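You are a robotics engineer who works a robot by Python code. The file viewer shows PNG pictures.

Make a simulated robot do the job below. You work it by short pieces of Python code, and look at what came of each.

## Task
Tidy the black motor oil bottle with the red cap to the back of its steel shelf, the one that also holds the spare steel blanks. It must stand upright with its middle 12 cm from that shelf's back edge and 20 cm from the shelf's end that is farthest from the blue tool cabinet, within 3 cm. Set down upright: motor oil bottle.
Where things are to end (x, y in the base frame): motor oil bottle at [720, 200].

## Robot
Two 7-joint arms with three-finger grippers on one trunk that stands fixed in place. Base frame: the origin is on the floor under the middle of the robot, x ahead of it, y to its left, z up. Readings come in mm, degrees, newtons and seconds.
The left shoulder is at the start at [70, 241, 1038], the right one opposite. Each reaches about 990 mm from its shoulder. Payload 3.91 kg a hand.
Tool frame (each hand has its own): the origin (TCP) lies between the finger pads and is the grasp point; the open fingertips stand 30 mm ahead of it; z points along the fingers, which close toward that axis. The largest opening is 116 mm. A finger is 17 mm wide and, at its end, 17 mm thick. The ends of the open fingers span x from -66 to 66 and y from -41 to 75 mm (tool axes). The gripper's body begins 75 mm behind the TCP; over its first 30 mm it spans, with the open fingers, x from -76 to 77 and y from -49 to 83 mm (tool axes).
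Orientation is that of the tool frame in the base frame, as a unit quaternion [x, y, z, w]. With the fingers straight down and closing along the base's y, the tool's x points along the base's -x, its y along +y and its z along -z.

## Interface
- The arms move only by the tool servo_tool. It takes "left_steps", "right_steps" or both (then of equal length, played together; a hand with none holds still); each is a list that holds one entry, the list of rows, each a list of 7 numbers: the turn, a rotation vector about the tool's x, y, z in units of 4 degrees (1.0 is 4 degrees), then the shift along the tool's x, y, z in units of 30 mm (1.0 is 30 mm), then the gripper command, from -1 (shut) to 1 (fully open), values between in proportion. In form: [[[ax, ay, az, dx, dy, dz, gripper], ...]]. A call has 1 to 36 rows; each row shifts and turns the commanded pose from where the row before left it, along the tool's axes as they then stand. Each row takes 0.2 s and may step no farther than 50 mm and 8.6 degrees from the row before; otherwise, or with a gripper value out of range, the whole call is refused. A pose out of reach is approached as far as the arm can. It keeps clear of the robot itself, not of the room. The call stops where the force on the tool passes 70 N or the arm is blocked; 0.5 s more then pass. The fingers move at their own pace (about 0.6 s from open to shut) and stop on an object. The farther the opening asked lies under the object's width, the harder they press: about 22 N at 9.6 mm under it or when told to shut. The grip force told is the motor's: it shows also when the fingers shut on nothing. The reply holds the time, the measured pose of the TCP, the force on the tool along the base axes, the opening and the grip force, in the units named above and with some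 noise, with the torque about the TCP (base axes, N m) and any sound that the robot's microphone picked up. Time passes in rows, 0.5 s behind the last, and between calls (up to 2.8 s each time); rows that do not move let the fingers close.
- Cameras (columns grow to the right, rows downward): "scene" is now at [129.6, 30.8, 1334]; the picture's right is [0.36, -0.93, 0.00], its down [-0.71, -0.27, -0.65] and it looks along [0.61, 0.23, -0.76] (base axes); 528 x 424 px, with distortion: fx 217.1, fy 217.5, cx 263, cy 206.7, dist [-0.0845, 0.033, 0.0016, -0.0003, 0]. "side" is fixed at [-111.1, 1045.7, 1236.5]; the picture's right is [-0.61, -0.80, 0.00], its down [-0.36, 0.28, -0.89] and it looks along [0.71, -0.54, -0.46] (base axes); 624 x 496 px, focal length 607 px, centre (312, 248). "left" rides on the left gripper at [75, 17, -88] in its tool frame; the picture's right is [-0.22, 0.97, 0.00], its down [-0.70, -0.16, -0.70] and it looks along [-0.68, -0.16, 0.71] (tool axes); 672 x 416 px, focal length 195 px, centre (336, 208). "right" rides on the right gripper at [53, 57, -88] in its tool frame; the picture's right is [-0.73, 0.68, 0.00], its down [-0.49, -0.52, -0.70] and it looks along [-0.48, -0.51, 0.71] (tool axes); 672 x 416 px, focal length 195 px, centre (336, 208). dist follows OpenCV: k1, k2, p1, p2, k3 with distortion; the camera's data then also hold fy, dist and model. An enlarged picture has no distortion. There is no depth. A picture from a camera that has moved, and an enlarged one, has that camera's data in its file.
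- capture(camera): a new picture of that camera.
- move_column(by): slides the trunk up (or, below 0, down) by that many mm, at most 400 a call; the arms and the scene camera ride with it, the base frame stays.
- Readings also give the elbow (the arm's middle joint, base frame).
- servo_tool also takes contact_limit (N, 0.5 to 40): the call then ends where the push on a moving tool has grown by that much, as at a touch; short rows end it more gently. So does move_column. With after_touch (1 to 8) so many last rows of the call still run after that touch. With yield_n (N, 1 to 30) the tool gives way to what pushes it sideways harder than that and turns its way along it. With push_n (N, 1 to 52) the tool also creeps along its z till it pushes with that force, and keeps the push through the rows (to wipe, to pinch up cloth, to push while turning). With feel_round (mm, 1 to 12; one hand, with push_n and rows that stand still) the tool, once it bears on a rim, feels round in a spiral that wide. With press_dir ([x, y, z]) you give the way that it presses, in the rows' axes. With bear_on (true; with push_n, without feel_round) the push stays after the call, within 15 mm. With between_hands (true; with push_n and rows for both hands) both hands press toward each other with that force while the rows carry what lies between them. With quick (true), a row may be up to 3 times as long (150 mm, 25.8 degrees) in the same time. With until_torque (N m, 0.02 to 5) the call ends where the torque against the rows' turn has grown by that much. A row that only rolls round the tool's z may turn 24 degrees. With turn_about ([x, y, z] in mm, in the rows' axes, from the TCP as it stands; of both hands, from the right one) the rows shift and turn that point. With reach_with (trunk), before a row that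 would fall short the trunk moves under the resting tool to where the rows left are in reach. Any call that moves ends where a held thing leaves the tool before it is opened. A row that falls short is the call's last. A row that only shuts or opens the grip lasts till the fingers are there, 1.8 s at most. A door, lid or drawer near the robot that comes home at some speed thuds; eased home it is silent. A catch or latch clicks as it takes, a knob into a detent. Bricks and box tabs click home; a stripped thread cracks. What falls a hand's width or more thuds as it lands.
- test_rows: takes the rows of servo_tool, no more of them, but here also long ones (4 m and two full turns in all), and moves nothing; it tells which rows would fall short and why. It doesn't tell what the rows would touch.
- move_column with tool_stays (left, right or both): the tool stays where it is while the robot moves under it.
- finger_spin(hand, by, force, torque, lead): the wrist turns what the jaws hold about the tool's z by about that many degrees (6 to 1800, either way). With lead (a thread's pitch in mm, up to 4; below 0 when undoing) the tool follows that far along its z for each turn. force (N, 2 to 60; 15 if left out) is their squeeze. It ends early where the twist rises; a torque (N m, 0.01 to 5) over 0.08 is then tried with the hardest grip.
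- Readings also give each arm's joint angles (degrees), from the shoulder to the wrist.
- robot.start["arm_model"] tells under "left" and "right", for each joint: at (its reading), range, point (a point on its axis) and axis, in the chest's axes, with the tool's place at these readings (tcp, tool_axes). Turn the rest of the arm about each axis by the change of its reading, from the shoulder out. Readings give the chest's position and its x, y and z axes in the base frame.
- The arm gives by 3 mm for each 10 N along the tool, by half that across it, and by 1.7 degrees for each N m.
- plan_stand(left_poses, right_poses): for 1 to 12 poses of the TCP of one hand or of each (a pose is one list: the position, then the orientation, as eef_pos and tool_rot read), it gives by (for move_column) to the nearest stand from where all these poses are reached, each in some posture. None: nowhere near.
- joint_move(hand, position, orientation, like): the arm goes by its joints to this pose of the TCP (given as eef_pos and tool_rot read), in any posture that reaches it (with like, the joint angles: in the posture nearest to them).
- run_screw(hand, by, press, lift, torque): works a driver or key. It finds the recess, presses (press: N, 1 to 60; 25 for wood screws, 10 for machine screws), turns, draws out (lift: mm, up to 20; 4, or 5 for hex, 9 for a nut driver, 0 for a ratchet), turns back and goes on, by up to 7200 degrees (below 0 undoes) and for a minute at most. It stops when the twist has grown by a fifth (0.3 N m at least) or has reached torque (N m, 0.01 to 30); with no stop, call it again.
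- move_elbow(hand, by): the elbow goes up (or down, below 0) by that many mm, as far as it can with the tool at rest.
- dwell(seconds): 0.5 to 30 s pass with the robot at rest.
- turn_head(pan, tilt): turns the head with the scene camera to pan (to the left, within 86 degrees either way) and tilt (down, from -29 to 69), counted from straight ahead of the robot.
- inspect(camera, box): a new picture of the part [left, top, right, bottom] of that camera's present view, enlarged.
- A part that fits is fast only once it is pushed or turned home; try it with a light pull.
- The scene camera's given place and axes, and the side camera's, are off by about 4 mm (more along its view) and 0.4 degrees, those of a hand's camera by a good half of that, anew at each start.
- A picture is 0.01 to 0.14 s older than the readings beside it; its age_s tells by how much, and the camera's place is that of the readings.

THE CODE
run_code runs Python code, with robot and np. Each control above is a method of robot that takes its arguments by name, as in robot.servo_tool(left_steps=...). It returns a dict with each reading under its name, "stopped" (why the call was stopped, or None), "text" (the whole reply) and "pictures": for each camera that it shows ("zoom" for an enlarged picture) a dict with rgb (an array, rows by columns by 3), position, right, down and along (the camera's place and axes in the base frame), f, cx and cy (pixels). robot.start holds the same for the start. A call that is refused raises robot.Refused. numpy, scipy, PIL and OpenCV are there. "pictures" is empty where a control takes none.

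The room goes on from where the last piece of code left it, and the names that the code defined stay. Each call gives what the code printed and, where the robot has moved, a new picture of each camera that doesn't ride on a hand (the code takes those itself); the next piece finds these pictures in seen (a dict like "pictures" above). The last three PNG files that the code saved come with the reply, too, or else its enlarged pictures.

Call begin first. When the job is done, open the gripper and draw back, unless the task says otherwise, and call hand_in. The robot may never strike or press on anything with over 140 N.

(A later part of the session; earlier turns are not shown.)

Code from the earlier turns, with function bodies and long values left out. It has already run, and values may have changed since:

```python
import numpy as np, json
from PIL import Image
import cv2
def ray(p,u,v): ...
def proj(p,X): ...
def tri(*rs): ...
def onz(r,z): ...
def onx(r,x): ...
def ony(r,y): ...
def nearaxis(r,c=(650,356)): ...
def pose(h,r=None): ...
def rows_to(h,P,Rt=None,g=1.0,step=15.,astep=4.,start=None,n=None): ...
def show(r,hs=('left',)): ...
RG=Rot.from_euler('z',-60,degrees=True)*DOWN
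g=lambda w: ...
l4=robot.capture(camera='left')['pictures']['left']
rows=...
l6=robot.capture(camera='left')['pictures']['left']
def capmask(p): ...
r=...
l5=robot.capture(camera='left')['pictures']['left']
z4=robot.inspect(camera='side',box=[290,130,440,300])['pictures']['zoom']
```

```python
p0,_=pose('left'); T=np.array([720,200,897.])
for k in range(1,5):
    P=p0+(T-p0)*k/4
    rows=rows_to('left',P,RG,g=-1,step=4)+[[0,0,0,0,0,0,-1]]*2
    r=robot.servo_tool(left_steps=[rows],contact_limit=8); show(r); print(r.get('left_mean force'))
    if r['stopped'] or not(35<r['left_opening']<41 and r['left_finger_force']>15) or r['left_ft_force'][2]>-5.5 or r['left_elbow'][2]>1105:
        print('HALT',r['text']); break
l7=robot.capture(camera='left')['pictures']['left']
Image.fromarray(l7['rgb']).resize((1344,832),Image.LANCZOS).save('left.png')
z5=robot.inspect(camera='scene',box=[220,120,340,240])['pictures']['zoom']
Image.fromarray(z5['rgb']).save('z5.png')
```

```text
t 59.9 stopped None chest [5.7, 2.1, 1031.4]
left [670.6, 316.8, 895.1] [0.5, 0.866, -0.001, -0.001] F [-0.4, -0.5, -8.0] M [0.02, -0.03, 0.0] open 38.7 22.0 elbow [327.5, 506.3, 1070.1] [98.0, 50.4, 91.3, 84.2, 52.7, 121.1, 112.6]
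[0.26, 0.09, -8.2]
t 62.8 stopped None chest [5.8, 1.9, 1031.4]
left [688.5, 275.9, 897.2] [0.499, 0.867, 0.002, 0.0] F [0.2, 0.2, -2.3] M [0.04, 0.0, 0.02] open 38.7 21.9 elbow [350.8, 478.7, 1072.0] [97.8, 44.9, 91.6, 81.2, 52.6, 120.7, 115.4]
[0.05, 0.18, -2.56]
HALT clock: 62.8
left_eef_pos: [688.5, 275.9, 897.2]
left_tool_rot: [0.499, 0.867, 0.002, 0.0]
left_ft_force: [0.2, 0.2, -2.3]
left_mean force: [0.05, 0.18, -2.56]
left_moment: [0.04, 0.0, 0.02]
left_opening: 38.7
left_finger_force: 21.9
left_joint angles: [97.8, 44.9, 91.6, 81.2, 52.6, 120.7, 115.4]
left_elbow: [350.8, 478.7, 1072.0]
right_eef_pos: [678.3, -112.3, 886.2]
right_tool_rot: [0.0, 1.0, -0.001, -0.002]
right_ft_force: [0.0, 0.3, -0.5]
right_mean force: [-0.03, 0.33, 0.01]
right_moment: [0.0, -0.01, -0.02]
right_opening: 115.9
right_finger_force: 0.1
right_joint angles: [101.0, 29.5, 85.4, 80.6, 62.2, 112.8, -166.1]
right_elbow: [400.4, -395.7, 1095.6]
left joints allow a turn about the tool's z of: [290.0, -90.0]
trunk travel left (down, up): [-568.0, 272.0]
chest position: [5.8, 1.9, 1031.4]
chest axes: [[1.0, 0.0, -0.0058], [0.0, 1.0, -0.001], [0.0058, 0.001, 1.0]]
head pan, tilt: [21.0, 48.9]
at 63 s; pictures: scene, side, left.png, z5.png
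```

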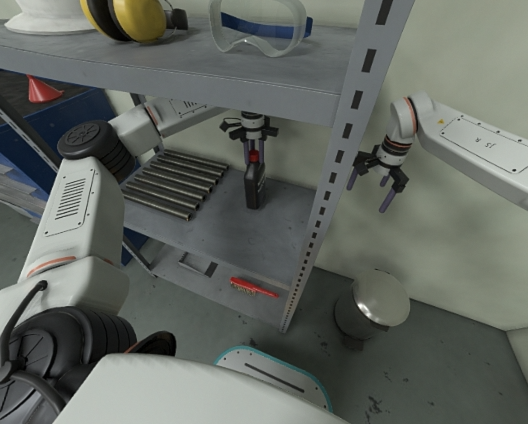

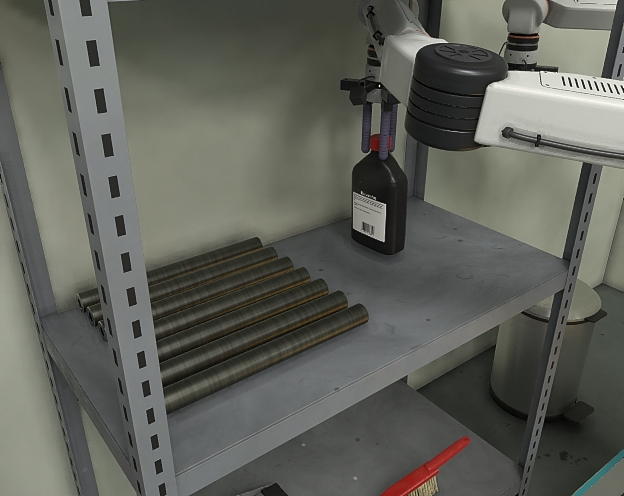

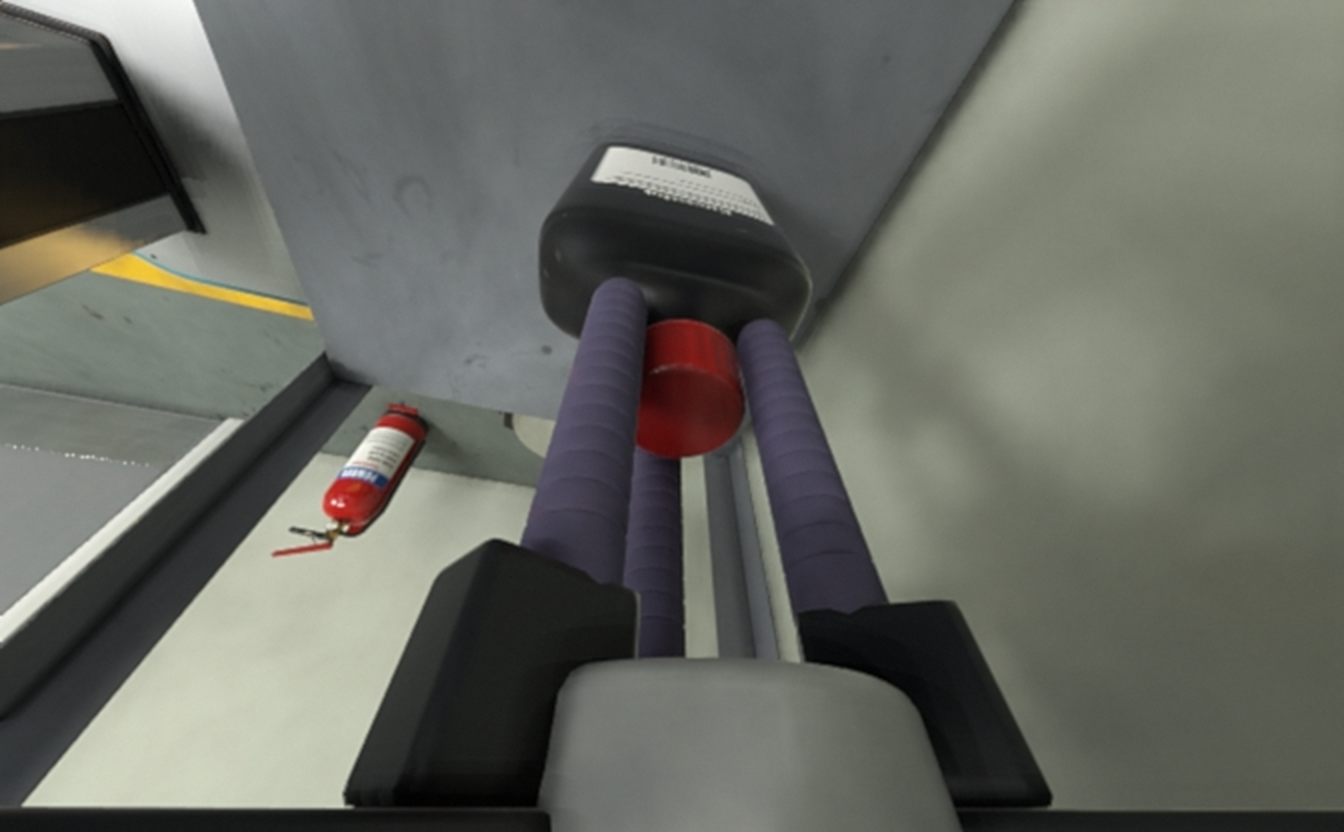

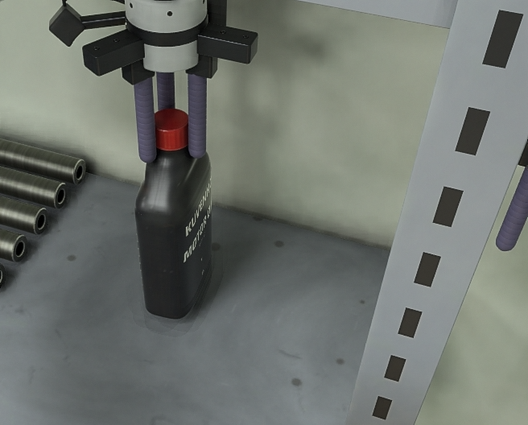

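```python
r=robot.dwell(seconds=1.5); show(r); print(r['left_mean force'])
z6=robot.inspect(camera='side',box=[320,120,450,270])['pictures']['zoom']
Image.fromarray(z6['rgb']).resize((1248,992),Image.LANCZOS).save('z6.png')
l8=robot.capture(camera='left')['pictures']['left']
for p in (l5,l7,l8): print(capmask(p))
z7=robot.inspect(camera='scene',box=[230,170,285,220])['pictures']['zoom']
Image.fromarray(z7['rgb']).save('z7.png')
```

```text
t 64.2 stopped None chest [5.9, 1.9, 1031.4]
left [688.4, 275.9, 897.1] [0.499, 0.867, 0.002, 0.0] F [-0.4, 0.9, -1.5] M [0.06, -0.01, -0.02] open 38.0 21.8 elbow [350.8, 478.7, 1072.0] [97.8, 44.9, 91.6, 81.2, 52.6, 120.7, 115.4]
[0.11, -0.08, -2.39]
(array([ 318,  160,   52,   69, 2600], dtype=int32), array([344.77      , 195.77038462]))
(array([ 318,  160,   52,   69, 2510], dtype=int32), array([345.04023904, 196.04780876]))
(array([ 318,  160,   51,   69, 2403], dtype=int32), array([345.14107366, 196.08572618]))
at 64 s; pictures: scene, side, z6.png, z7.png
```

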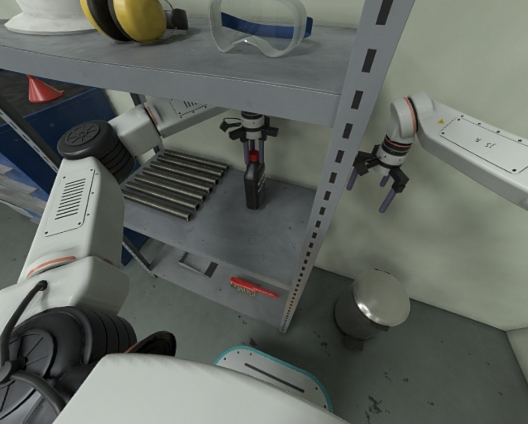

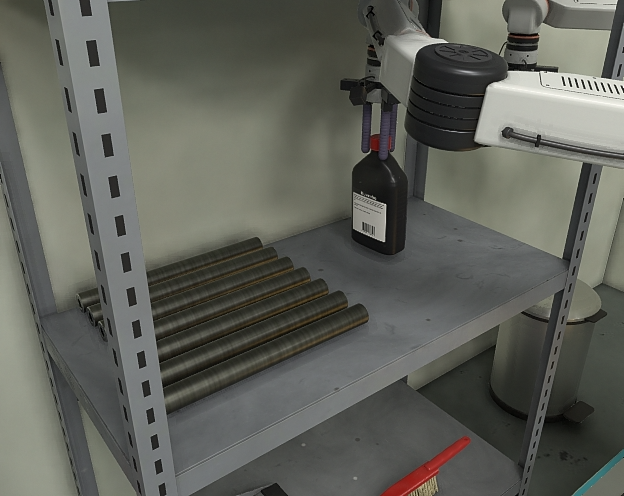

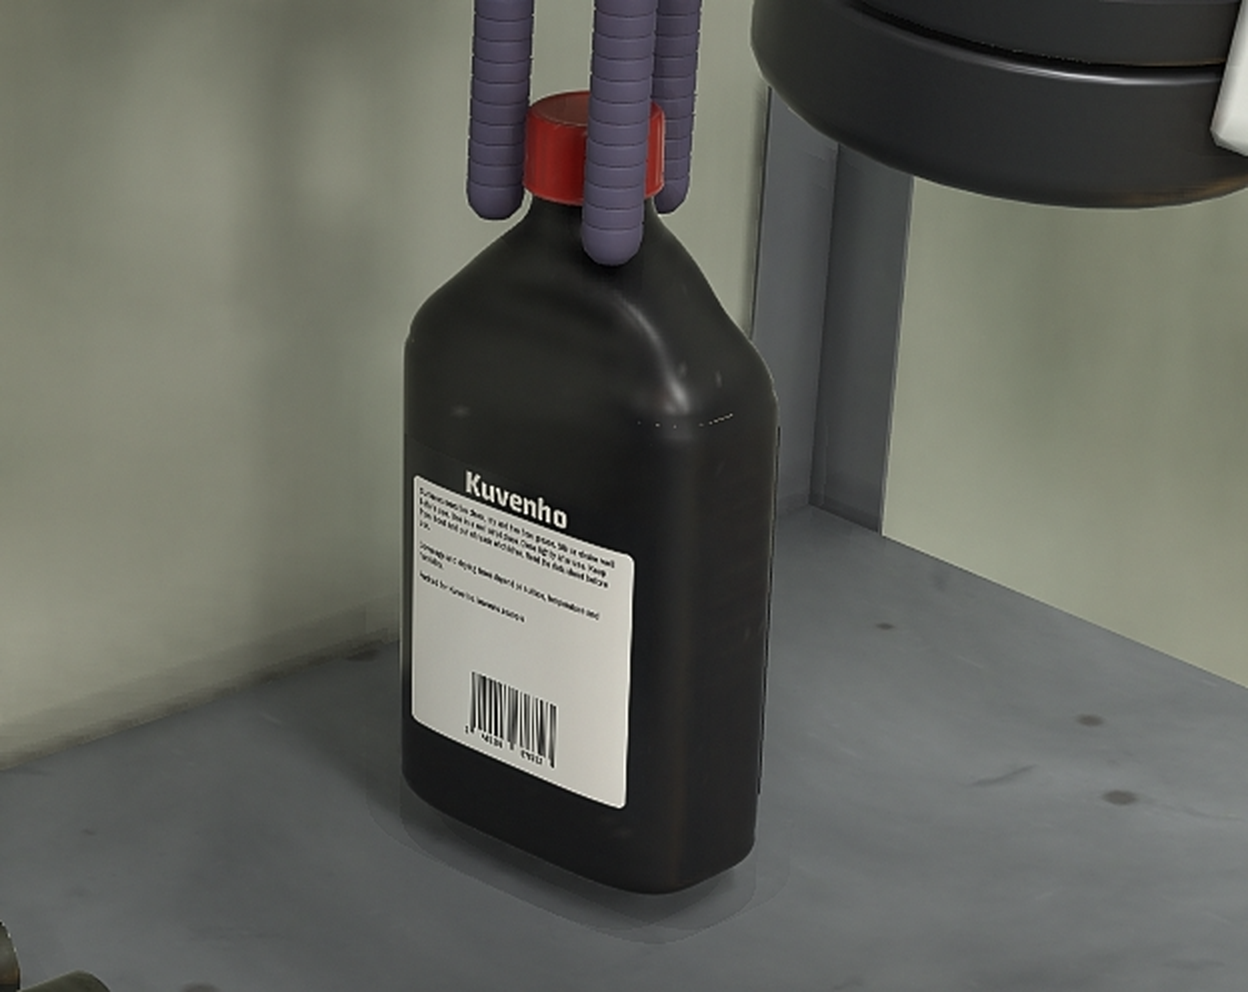

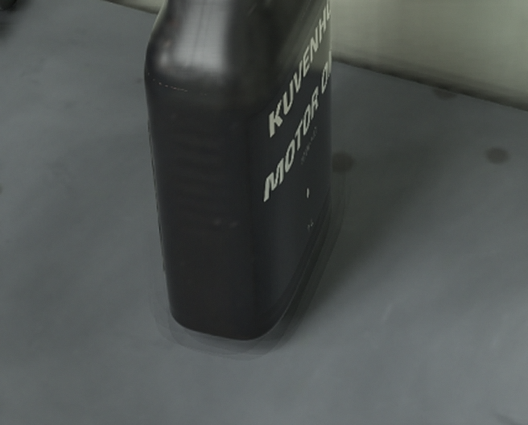

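```python
r=robot.servo_tool(left_steps=[[[0,0,0,0,0,-1/30,-1]]*3+[[0,0,0,0,0,0,-1]]*5]); show(r); print(r.get('left_mean force'))
z8=robot.inspect(camera='side',box=[320,120,450,270])['pictures']['zoom']
Image.fromarray(z8['rgb']).resize((1248,992),Image.LANCZOS).save('z8.png')
```

```text
t 65.9 stopped None chest [5.9, 1.9, 1031.4]
left [688.6, 276.0, 899.5] [0.501, 0.866, 0.003, 0.001] F [-0.4, -0.4, -9.6] M [0.0, 0.0, 0.01] open 38.0 21.9 elbow [353.2, 479.0, 1073.1] [98.0, 44.8, 91.6, 81.1, 52.7, 120.9, 115.3]
[-0.05, 0.26, -8.74]
at 66 s; pictures: scene, side, z8.png
```

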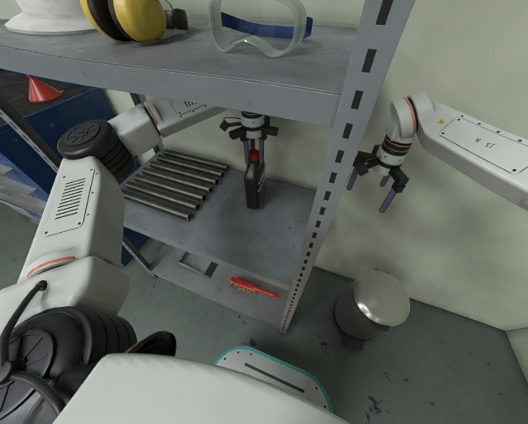

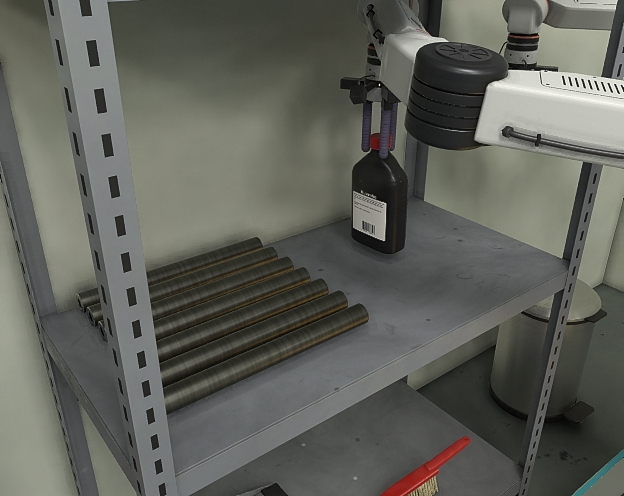

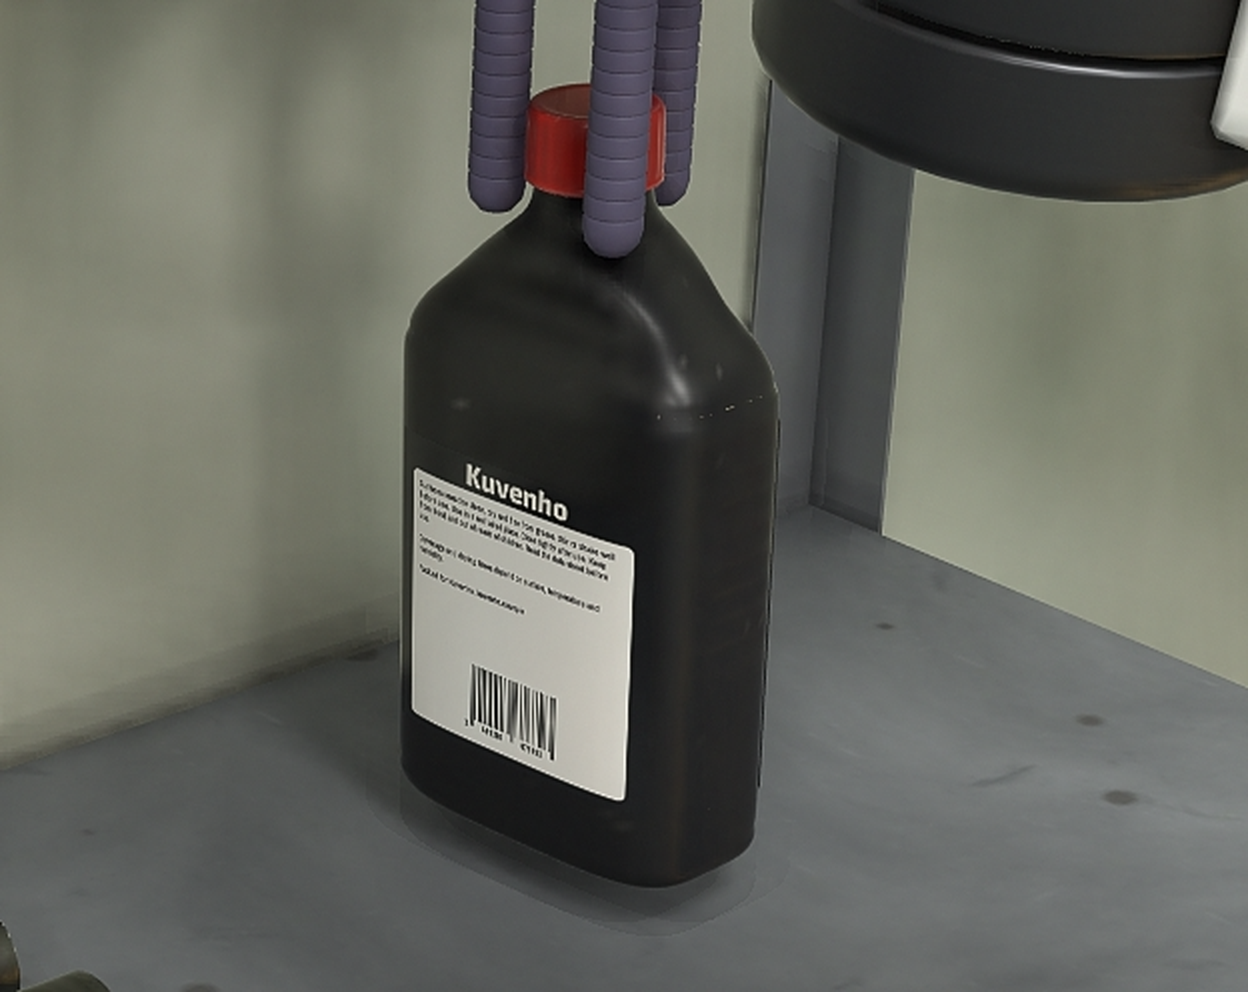

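```python
p0,_=pose('left'); T=np.array([720,200,900.])
for k in range(1,4):
    P=p0+(T-p0)*k/3
    rows=rows_to('left',P,RG,g=-1,step=3.5)+[[0,0,0,0,0,0,-1]]*3
    r=robot.servo_tool(left_steps=[rows],contact_limit=5); show(r); print(r.get('left_mean force'))
    if r['stopped'] or not(35<r['left_opening']<41 and r['left_finger_force']>15) or r['left_ft_force'][2]>-5.5 or r['left_elbow'][2]>1105:
        print('HALT',r['text']); break
l7=robot.capture(camera='left')['pictures']['left']
print(capmask(l7))
Image.fromarray(l7['rgb']).resize((1344,832),Image.LANCZOS).save('left.png')
z5=robot.inspect(camera='scene',box=[220,120,340,240])['pictures']['zoom']
Image.fromarray(z5['rgb']).save('z5.png')
z8=robot.inspect(camera='side',box=[340,110,470,260])['pictures']['zoom']
Image.fromarray(z8['rgb']).save('z8.png')
```

```text
t 68.4 stopped None chest [5.4, 1.4, 1031.0]
left [698.9, 249.1, 902.0] [0.5, 0.866, -0.001, -0.003] F [0.1, -0.2, -8.7] M [0.05, -0.02, 0.02] open 38.0 22.0 elbow [371.4, 455.6, 1078.2] [98.2, 40.8, 91.5, 78.0, 53.0, 121.4, 116.0]
[-0.02, 0.14, -8.28]
t 70.8 stopped None chest [5.4, 1.3, 1031.1]
left [709.2, 224.9, 899.3] [0.5, 0.866, -0.001, 0.002] F [0.3, 0.0, -8.6] M [0.07, 0.03, 0.0] open 38.0 21.8 elbow [379.6, 441.9, 1074.3] [97.6, 37.7, 92.0, 76.0, 53.0, 120.4, 117.6]
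[0.33, -0.08, -8.38]
t 73.8 stopped None chest [5.5, 1.1, 1031.0]
left [720.2, 201.0, 901.4] [0.5, 0.866, 0.001, -0.002] F [0.3, -0.1, -8.2] M [0.01, -0.02, 0.01] open 38.0 22.0 elbow [390.1, 417.7, 1078.0] [97.9, 33.4, 91.5, 72.1, 52.9, 120.7, 117.7]
[0.14, 0.01, -8.14]
(array([ 319,  160,   49,   68, 2219], dtype=int32), array([345.31816133, 195.83866607]))
at 74 s; pictures: scene, side, left.png, z5.png, z8.png
```

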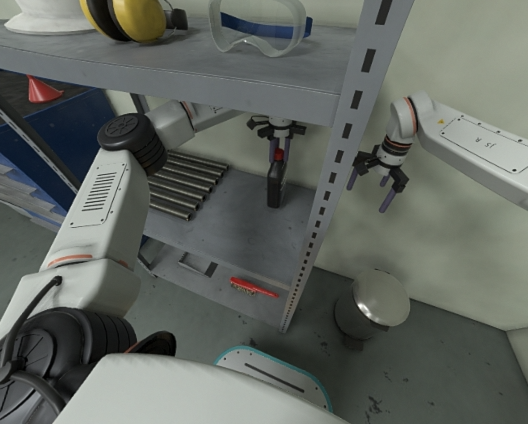

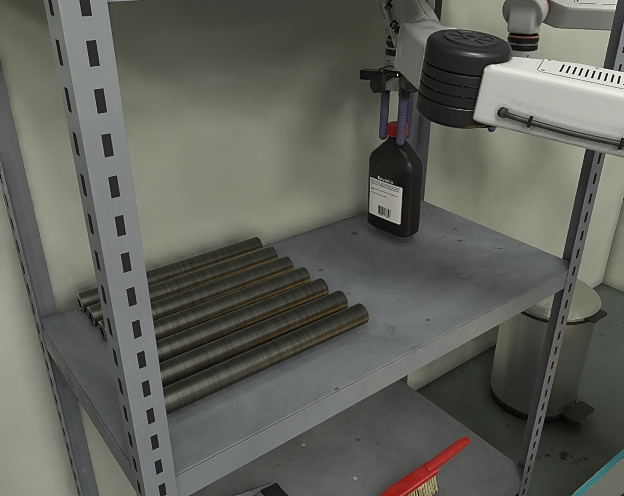

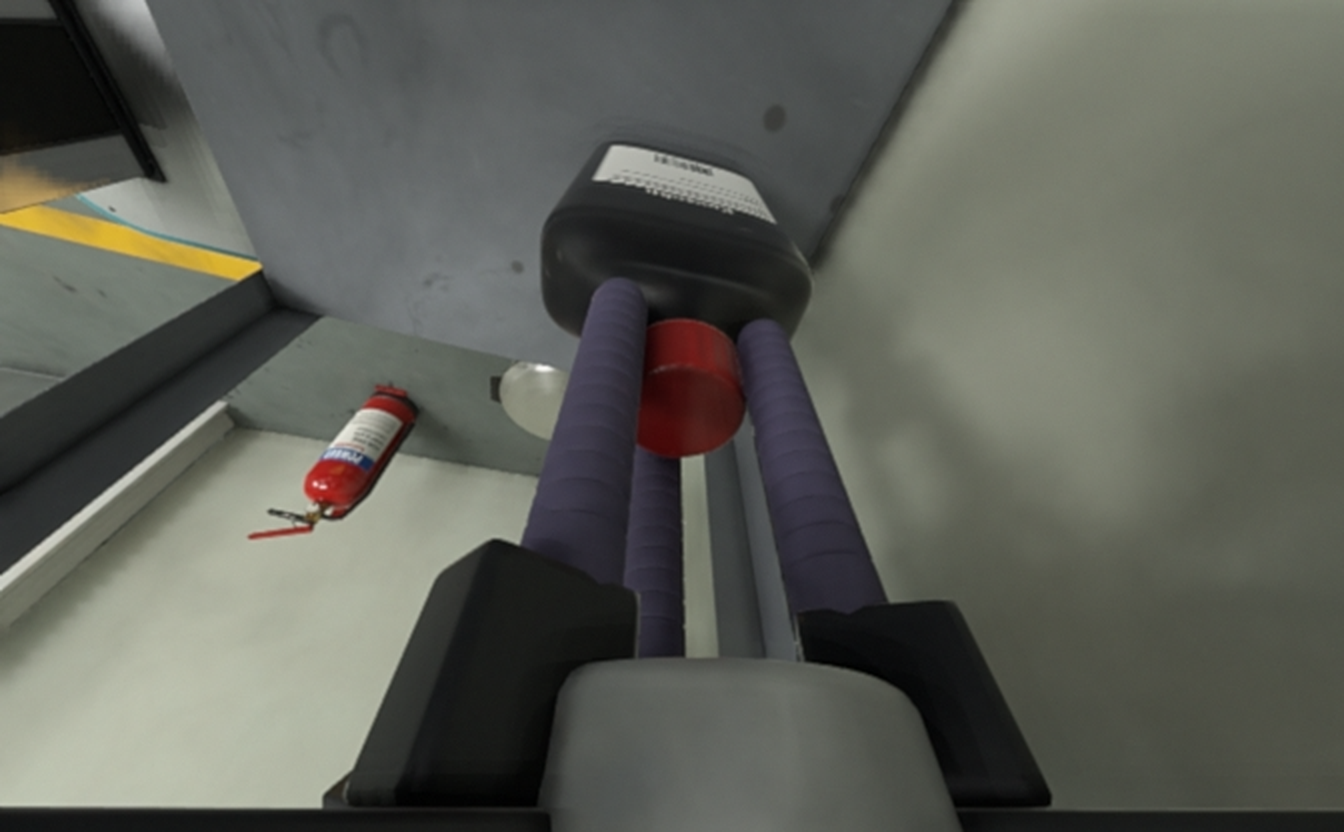

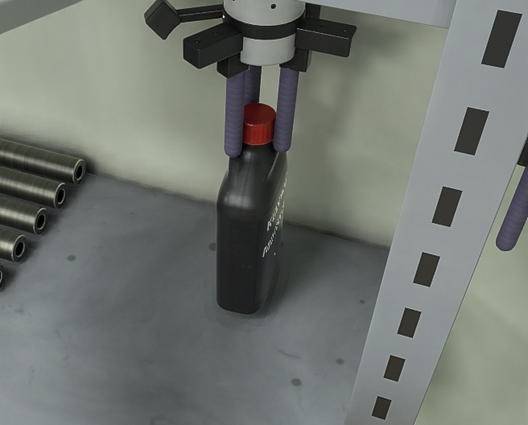

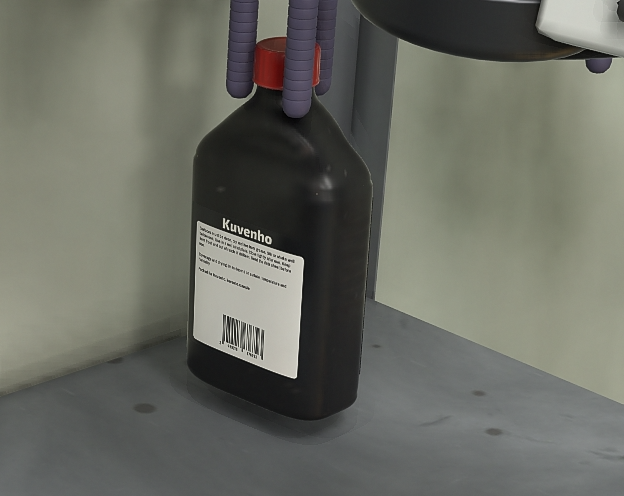

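```python
r=robot.servo_tool(left_steps=[rows_to('left',[720.5,200.5,882],RG,g=-1,step=1.0)],contact_limit=6); show(r)
r=robot.dwell(seconds=1.0); show(r); print(r['left_mean force'])
z9=robot.inspect(camera='side',box=[340,110,470,260])['pictures']['zoom']
Image.fromarray(z9['rgb']).save('z9.png')
```

```text
t 78.5 stopped stopped in row 20 (left hand): the force on the tool changed by as much as was asked; the commanded pose now lies on the row's line, as far along as the tool got chest [5.3, 1.1, 1031.0]
left [721.3, 202.4, 886.0] [0.5, 0.866, -0.001, 0.0] F [0.0, 0.7, -7.4] M [0.04, -0.02, 0.0] open 38.0 21.9 elbow [395.2, 423.8, 1067.0] [96.3, 34.0, 92.0, 72.7, 53.0, 118.9, 118.7]
t 79.5 stopped None chest [5.4, 1.1, 1031.0]
left [721.5, 202.3, 886.1] [0.5, 0.866, 0.0, 0.001] F [-1.1, -0.1, -7.6] M [0.04, -0.03, -0.01] open 38.0 21.9 elbow [395.2, 423.8, 1067.0] [96.2, 34.0, 92.0, 72.7, 52.9, 118.9, 118.8]
[0.04, -0.12, -7.63]
at 79 s; pictures: scene, side, z9.png
```

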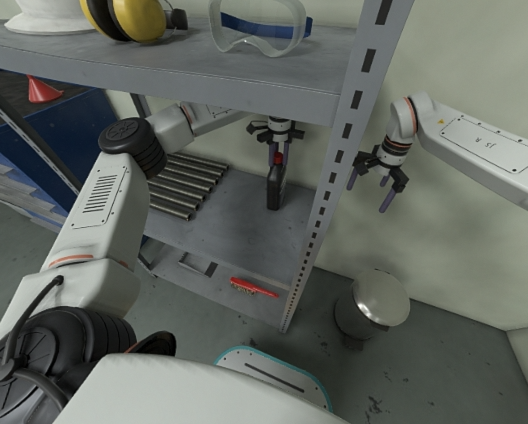

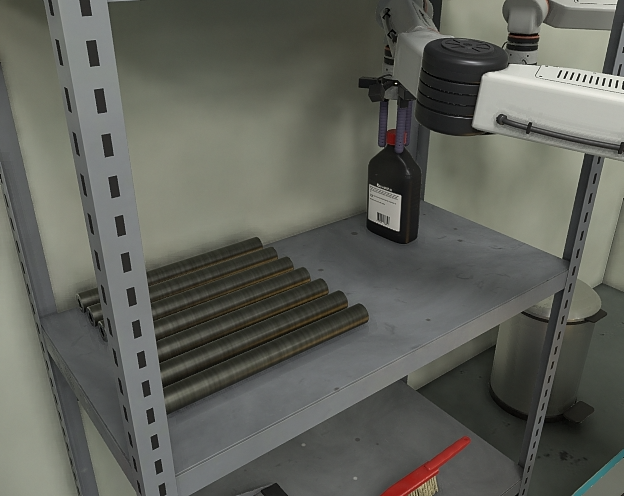

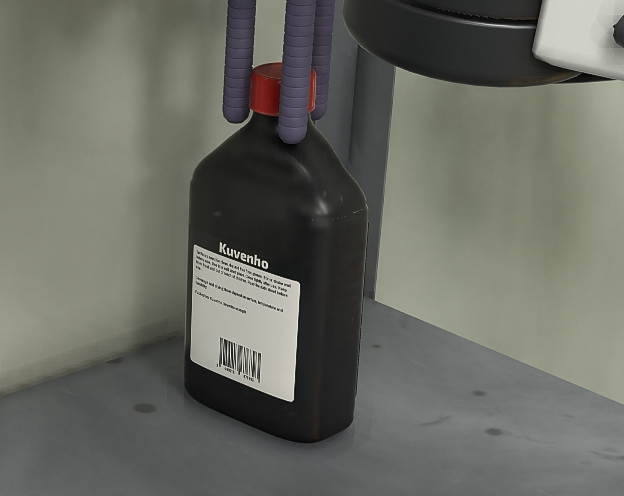

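```python
ok=False
for i in range(4):
    r=robot.servo_tool(left_steps=[[[0,0,0,0,0,0.5/30,-1]]*2+[[0,0,0,0,0,0,-1]]*4]); show(r); print(r['left_mean force'])
    if r['left_mean force'][2]>-2.0: ok=True; break
if ok:
    r=robot.servo_tool(left_steps=[[[0,0,0,0,0,0,g(w)] for w in (44,60,90,116)]]); show(r)
l9=robot.capture(camera='left')['pictures']['left']
Image.fromarray(l9['rgb']).resize((1344,832),Image.LANCZOS).save('left.png')
z9=robot.inspect(camera='side',box=[340,110,470,260])['pictures']['zoom']
Image.fromarray(z9['rgb']).save('z9.png')
```

```text
t 80.7 stopped None chest [4.9, 0.9, 1031.1]
left [720.5, 201.4, 885.1] [0.501, 0.866, 0.0, 0.002] F [-0.9, -0.1, -2.2] M [0.08, -0.07, 0.01] open 38.0 21.9 elbow [395.2, 423.8, 1067.0] [96.2, 34.1, 92.1, 73.0, 52.9, 118.7, 119.0]
[0.0, 0.32, -3.55]
t 82.0 stopped None chest [4.9, 0.9, 1031.1]
left [720.4, 201.4, 885.1] [0.501, 0.866, 0.001, 0.001] F [1.1, 0.7, -2.9] M [0.06, -0.14, 0.01] open 38.0 21.9 elbow [395.2, 423.8, 1067.0] [96.2, 34.0, 92.0, 73.0, 52.9, 118.7, 119.0]
[0.18, 0.08, -2.6]
t 83.3 stopped None chest [5.5, -0.4, 1030.7]
left [720.5, 200.8, 885.9] [0.5, 0.866, 0.001, 0.002] F [3.0, -0.7, 2.0] M [0.04, -0.19, -0.02] open 38.0 21.6 elbow [393.6, 421.3, 1066.0] [96.1, 34.2, 92.1, 73.4, 52.8, 118.6, 119.3]
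[1.45, -0.56, 2.44]
t 86.3 stopped None chest [5.5, -0.3, 1030.7]
left [720.7, 200.4, 885.9] [0.5, 0.866, 0.0, 0.002] F [0.0, -0.4, -0.1] M [-0.03, 0.03, -0.01] open 116.0 0.1 elbow [394.6, 422.9, 1070.0] [96.2, 34.1, 92.0, 73.2, 52.8, 118.6, 119.3]
at 86 s; pictures: scene, side, left.png, z9.png
```

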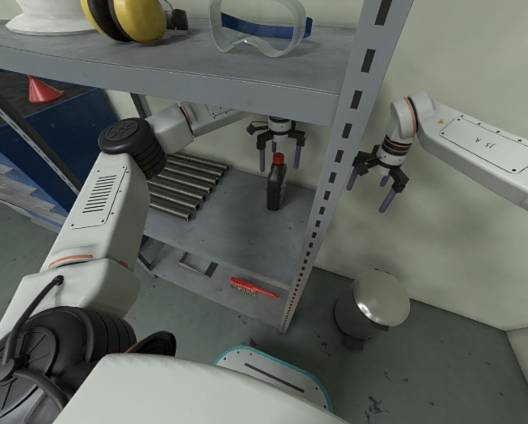

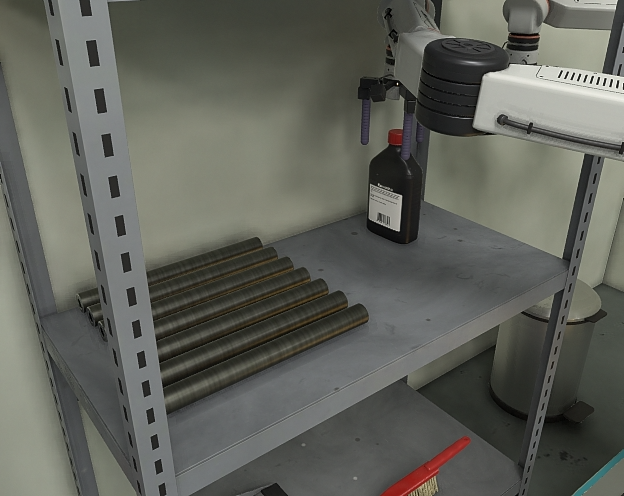

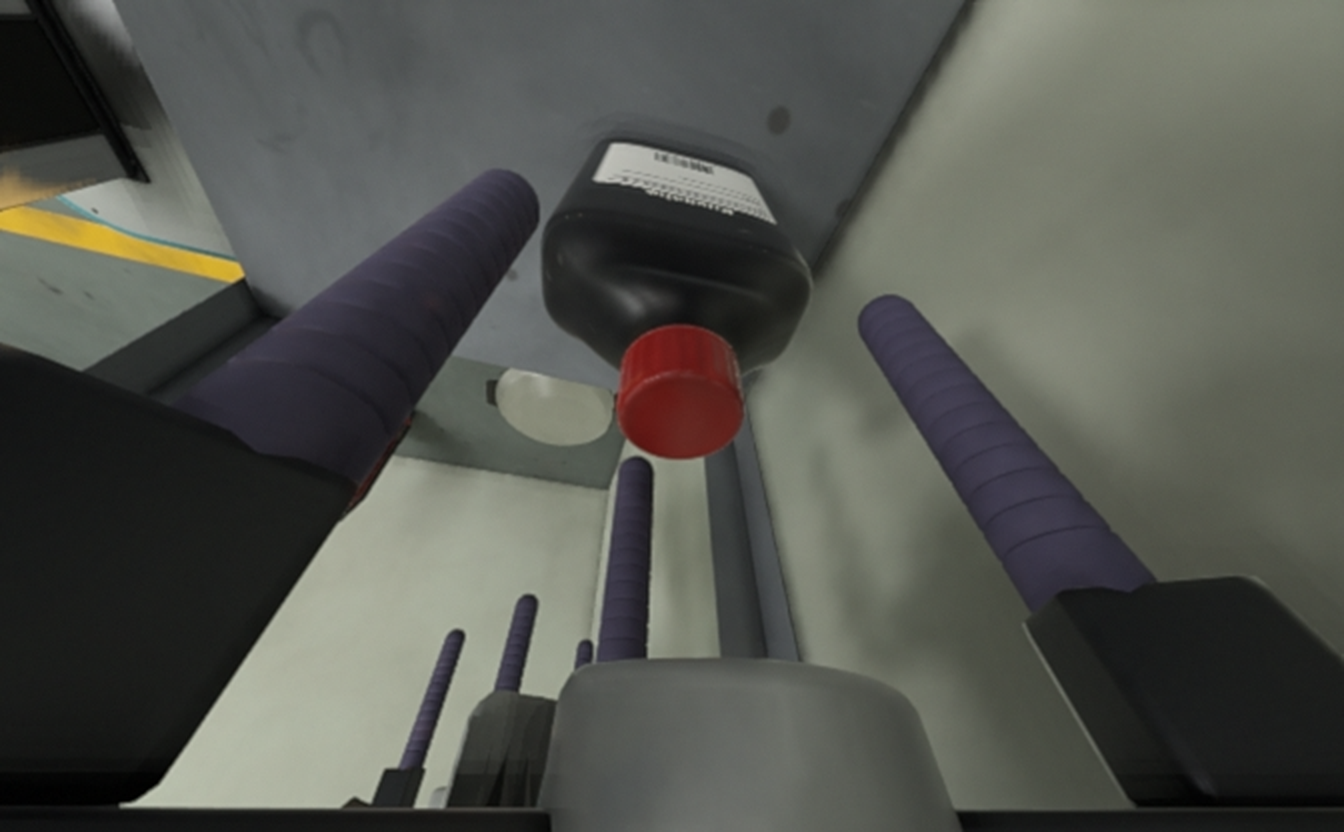

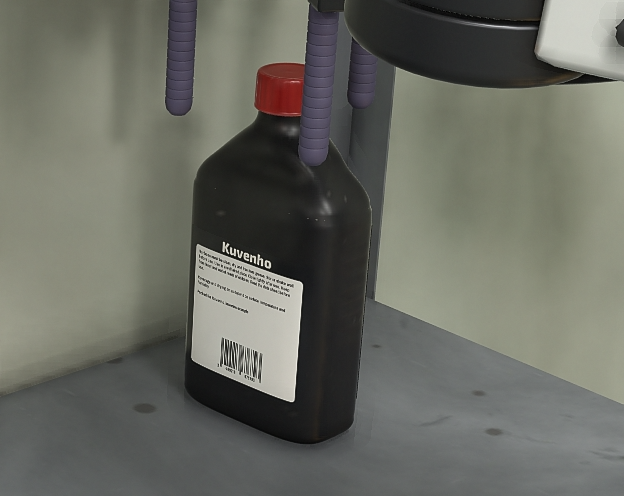

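```python
p0,_=pose('left'); d=np.array([-0.866,0.5,0])
r=robot.servo_tool(left_steps=[rows_to('left',[*(p0+d*110)[:2],895],RG,g=1,step=5)],contact_limit=4); show(r)
la=robot.capture(camera='left')['pictures']['left']
if not r['stopped']:
    r=robot.servo_tool(left_steps=[rows_to('left',[515,360,892],RG,g=1,step=8)],contact_limit=8); show(r)
r=robot.dwell(seconds=2); show(r,('left','right'))
lb=robot.capture(camera='left')['pictures']['left']
Image.fromarray(lb['rgb']).resize((1344,832),Image.LANCZOS).save('left.png')
za=robot.inspect(camera='side',box=[340,110,470,260])['pictures']['zoom']
Image.fromarray(za['rgb']).save('za.png')
zb=robot.inspect(camera='scene',box=[230,135,330,225])['pictures']['zoom']
Image.fromarray(zb['rgb']).save('zb.png')
rs=[]
for p in (za,zb,la,lb):
    st,c=capmask(p); print(st,c,onz(ray(p,*c),880)); rs.append(ray(p,*c))
print(tri(*rs[:3]))
print('back',[onz(ray(l9,q[0]/2,q[1]/2),662) for q in [(972,2),(885,160),(815,275)]],'end',[onz(ray(l9,q[0]/2,q[1]/2),662) for q in [(455,356),(612,389)]])
```

```text
t 91.9 stopped None chest [5.1, 0.0, 1030.7]
left [624.5, 256.3, 890.6] [0.5, 0.866, 0.0, 0.002] F [-0.2, 0.5, -0.9] M [-0.02, 0.02, 0.0] open 116.0 0.1 elbow [327.9, 507.1, 1061.7] [96.8, 51.0, 93.1, 96.2, 53.7, 120.4, 124.5]
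t 98.4 stopped None chest [4.2, 1.5, 1030.9]
left [513.8, 357.8, 893.2] [0.5, 0.866, 0.0, 0.0] F [0.5, 0.0, 0.0] M [0.0, -0.04, 0.01] open 116.0 0.1 elbow [199.5, 585.2, 1053.2] [100.1, 74.1, 91.6, 115.0, 54.7, 122.9, 119.0]
t 100.4 stopped None chest [4.3, 1.4, 1030.9]
left [514.1, 357.6, 893.4] [0.5, 0.866, 0.0, -0.001] F [-0.1, 0.0, -0.2] M [-0.02, -0.02, -0.01] open 116.0 0.1 elbow [202.6, 588.2, 1055.3] [100.2, 74.0, 91.6, 115.0, 54.6, 122.9, 119.0]
right [678.4, -112.9, 886.3] [0.0, 1.0, -0.001, -0.001] F [-0.6, 0.2, 0.2] M [0.01, -0.01, 0.0] open 115.9 0.0 elbow [402.6, -392.4, 1095.2] [100.9, 29.4, 85.3, 80.2, 62.2, 112.7, -166.2]
[257  81  62  34 832] [293.37019231 104.58894231] [692.7 220.3 880. ]
[ 229   85   53   56 2414] [255.02154101 112.12303231] [713.7 198.3 880. ]
[ 394  235   46   41 1374] [416.069869   255.79548763] [721.9 198.3 880. ]
[428 292  31  23 455] [442.         302.03956044] [711.4 207.6 880. ]
(array([718.7, 198.4, 875.3]), [6.5, 1.7, 5.7])
back [array([852.1, 334.7, 662. ]), array([855.1, 258.1, 662. ]), array([853.1, 172.5, 662. ])] end [array([561.5,  -1. , 662. ]), array([715.5,   1.3, 662. ])]
at 100 s; pictures: scene, side, left.png, za.png, zb.png
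```

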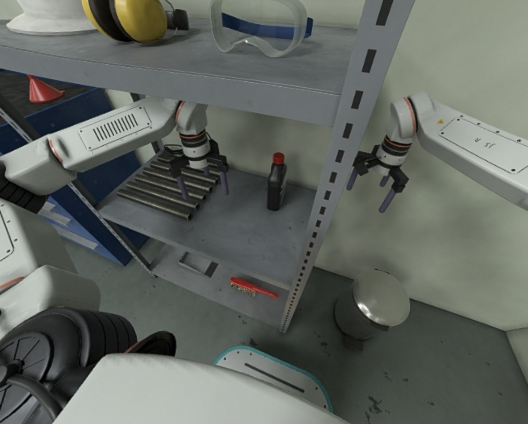

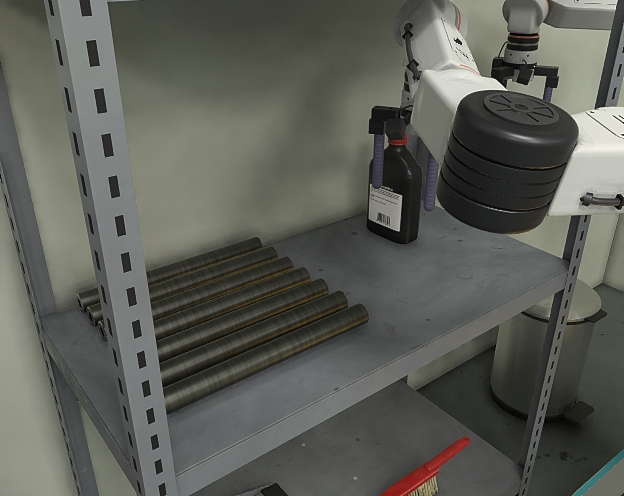

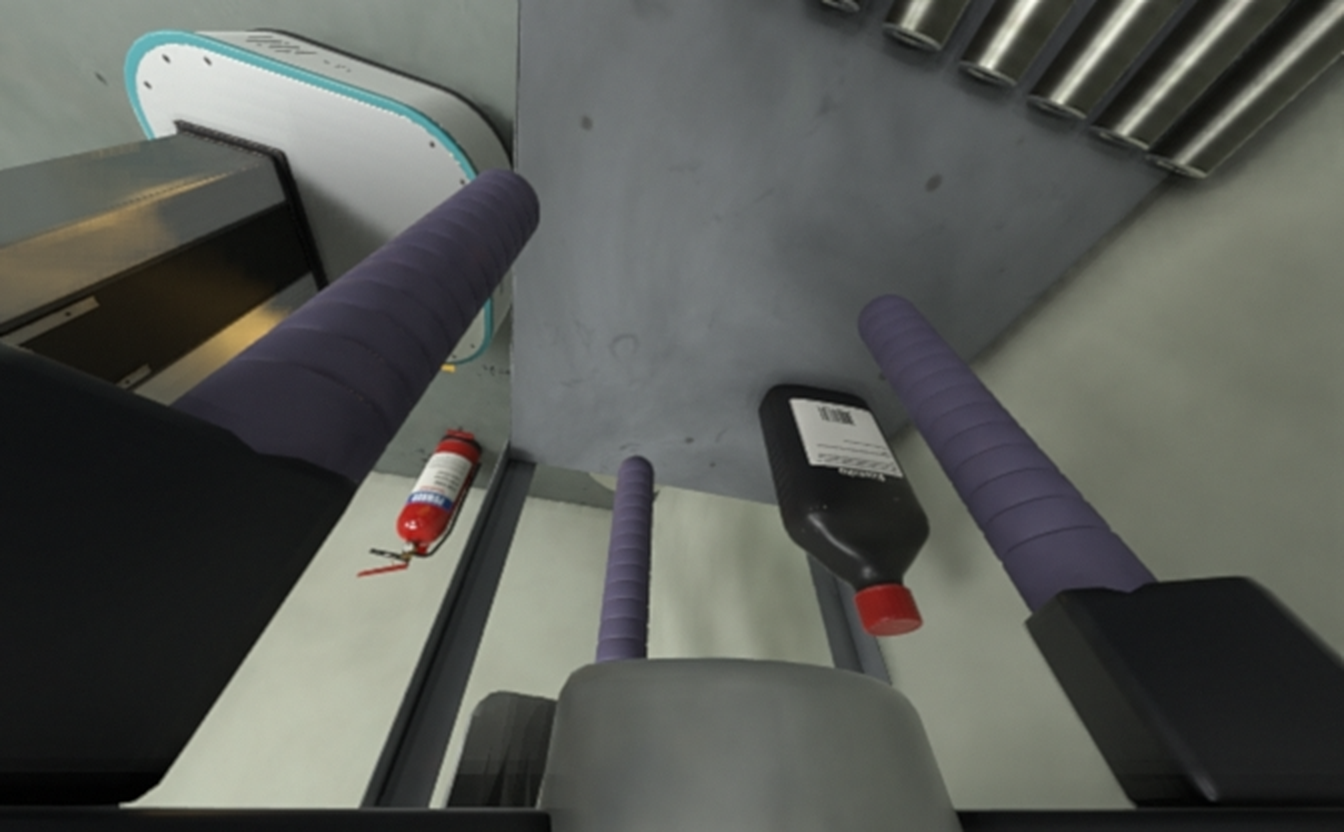

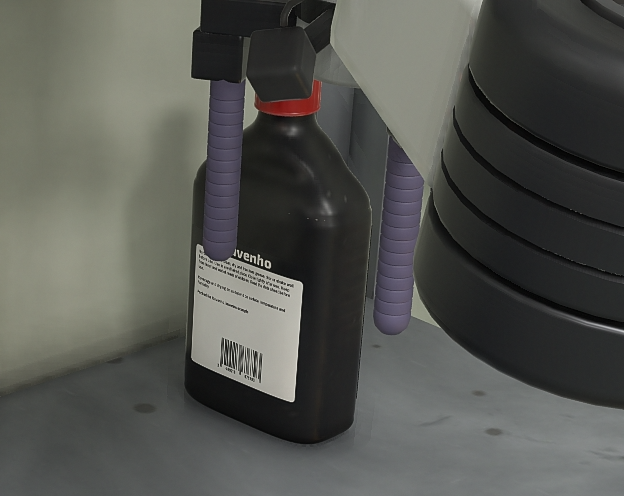

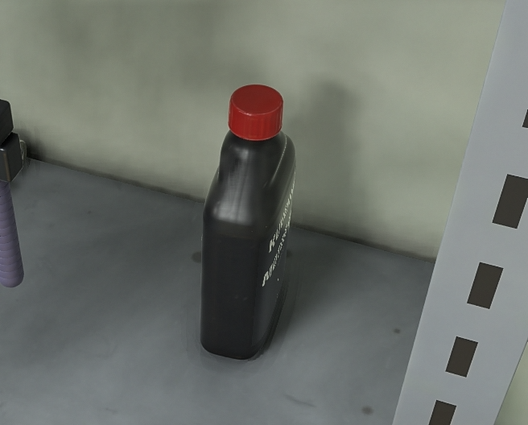

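Request:
hand_in()

```text
Handed in.
```

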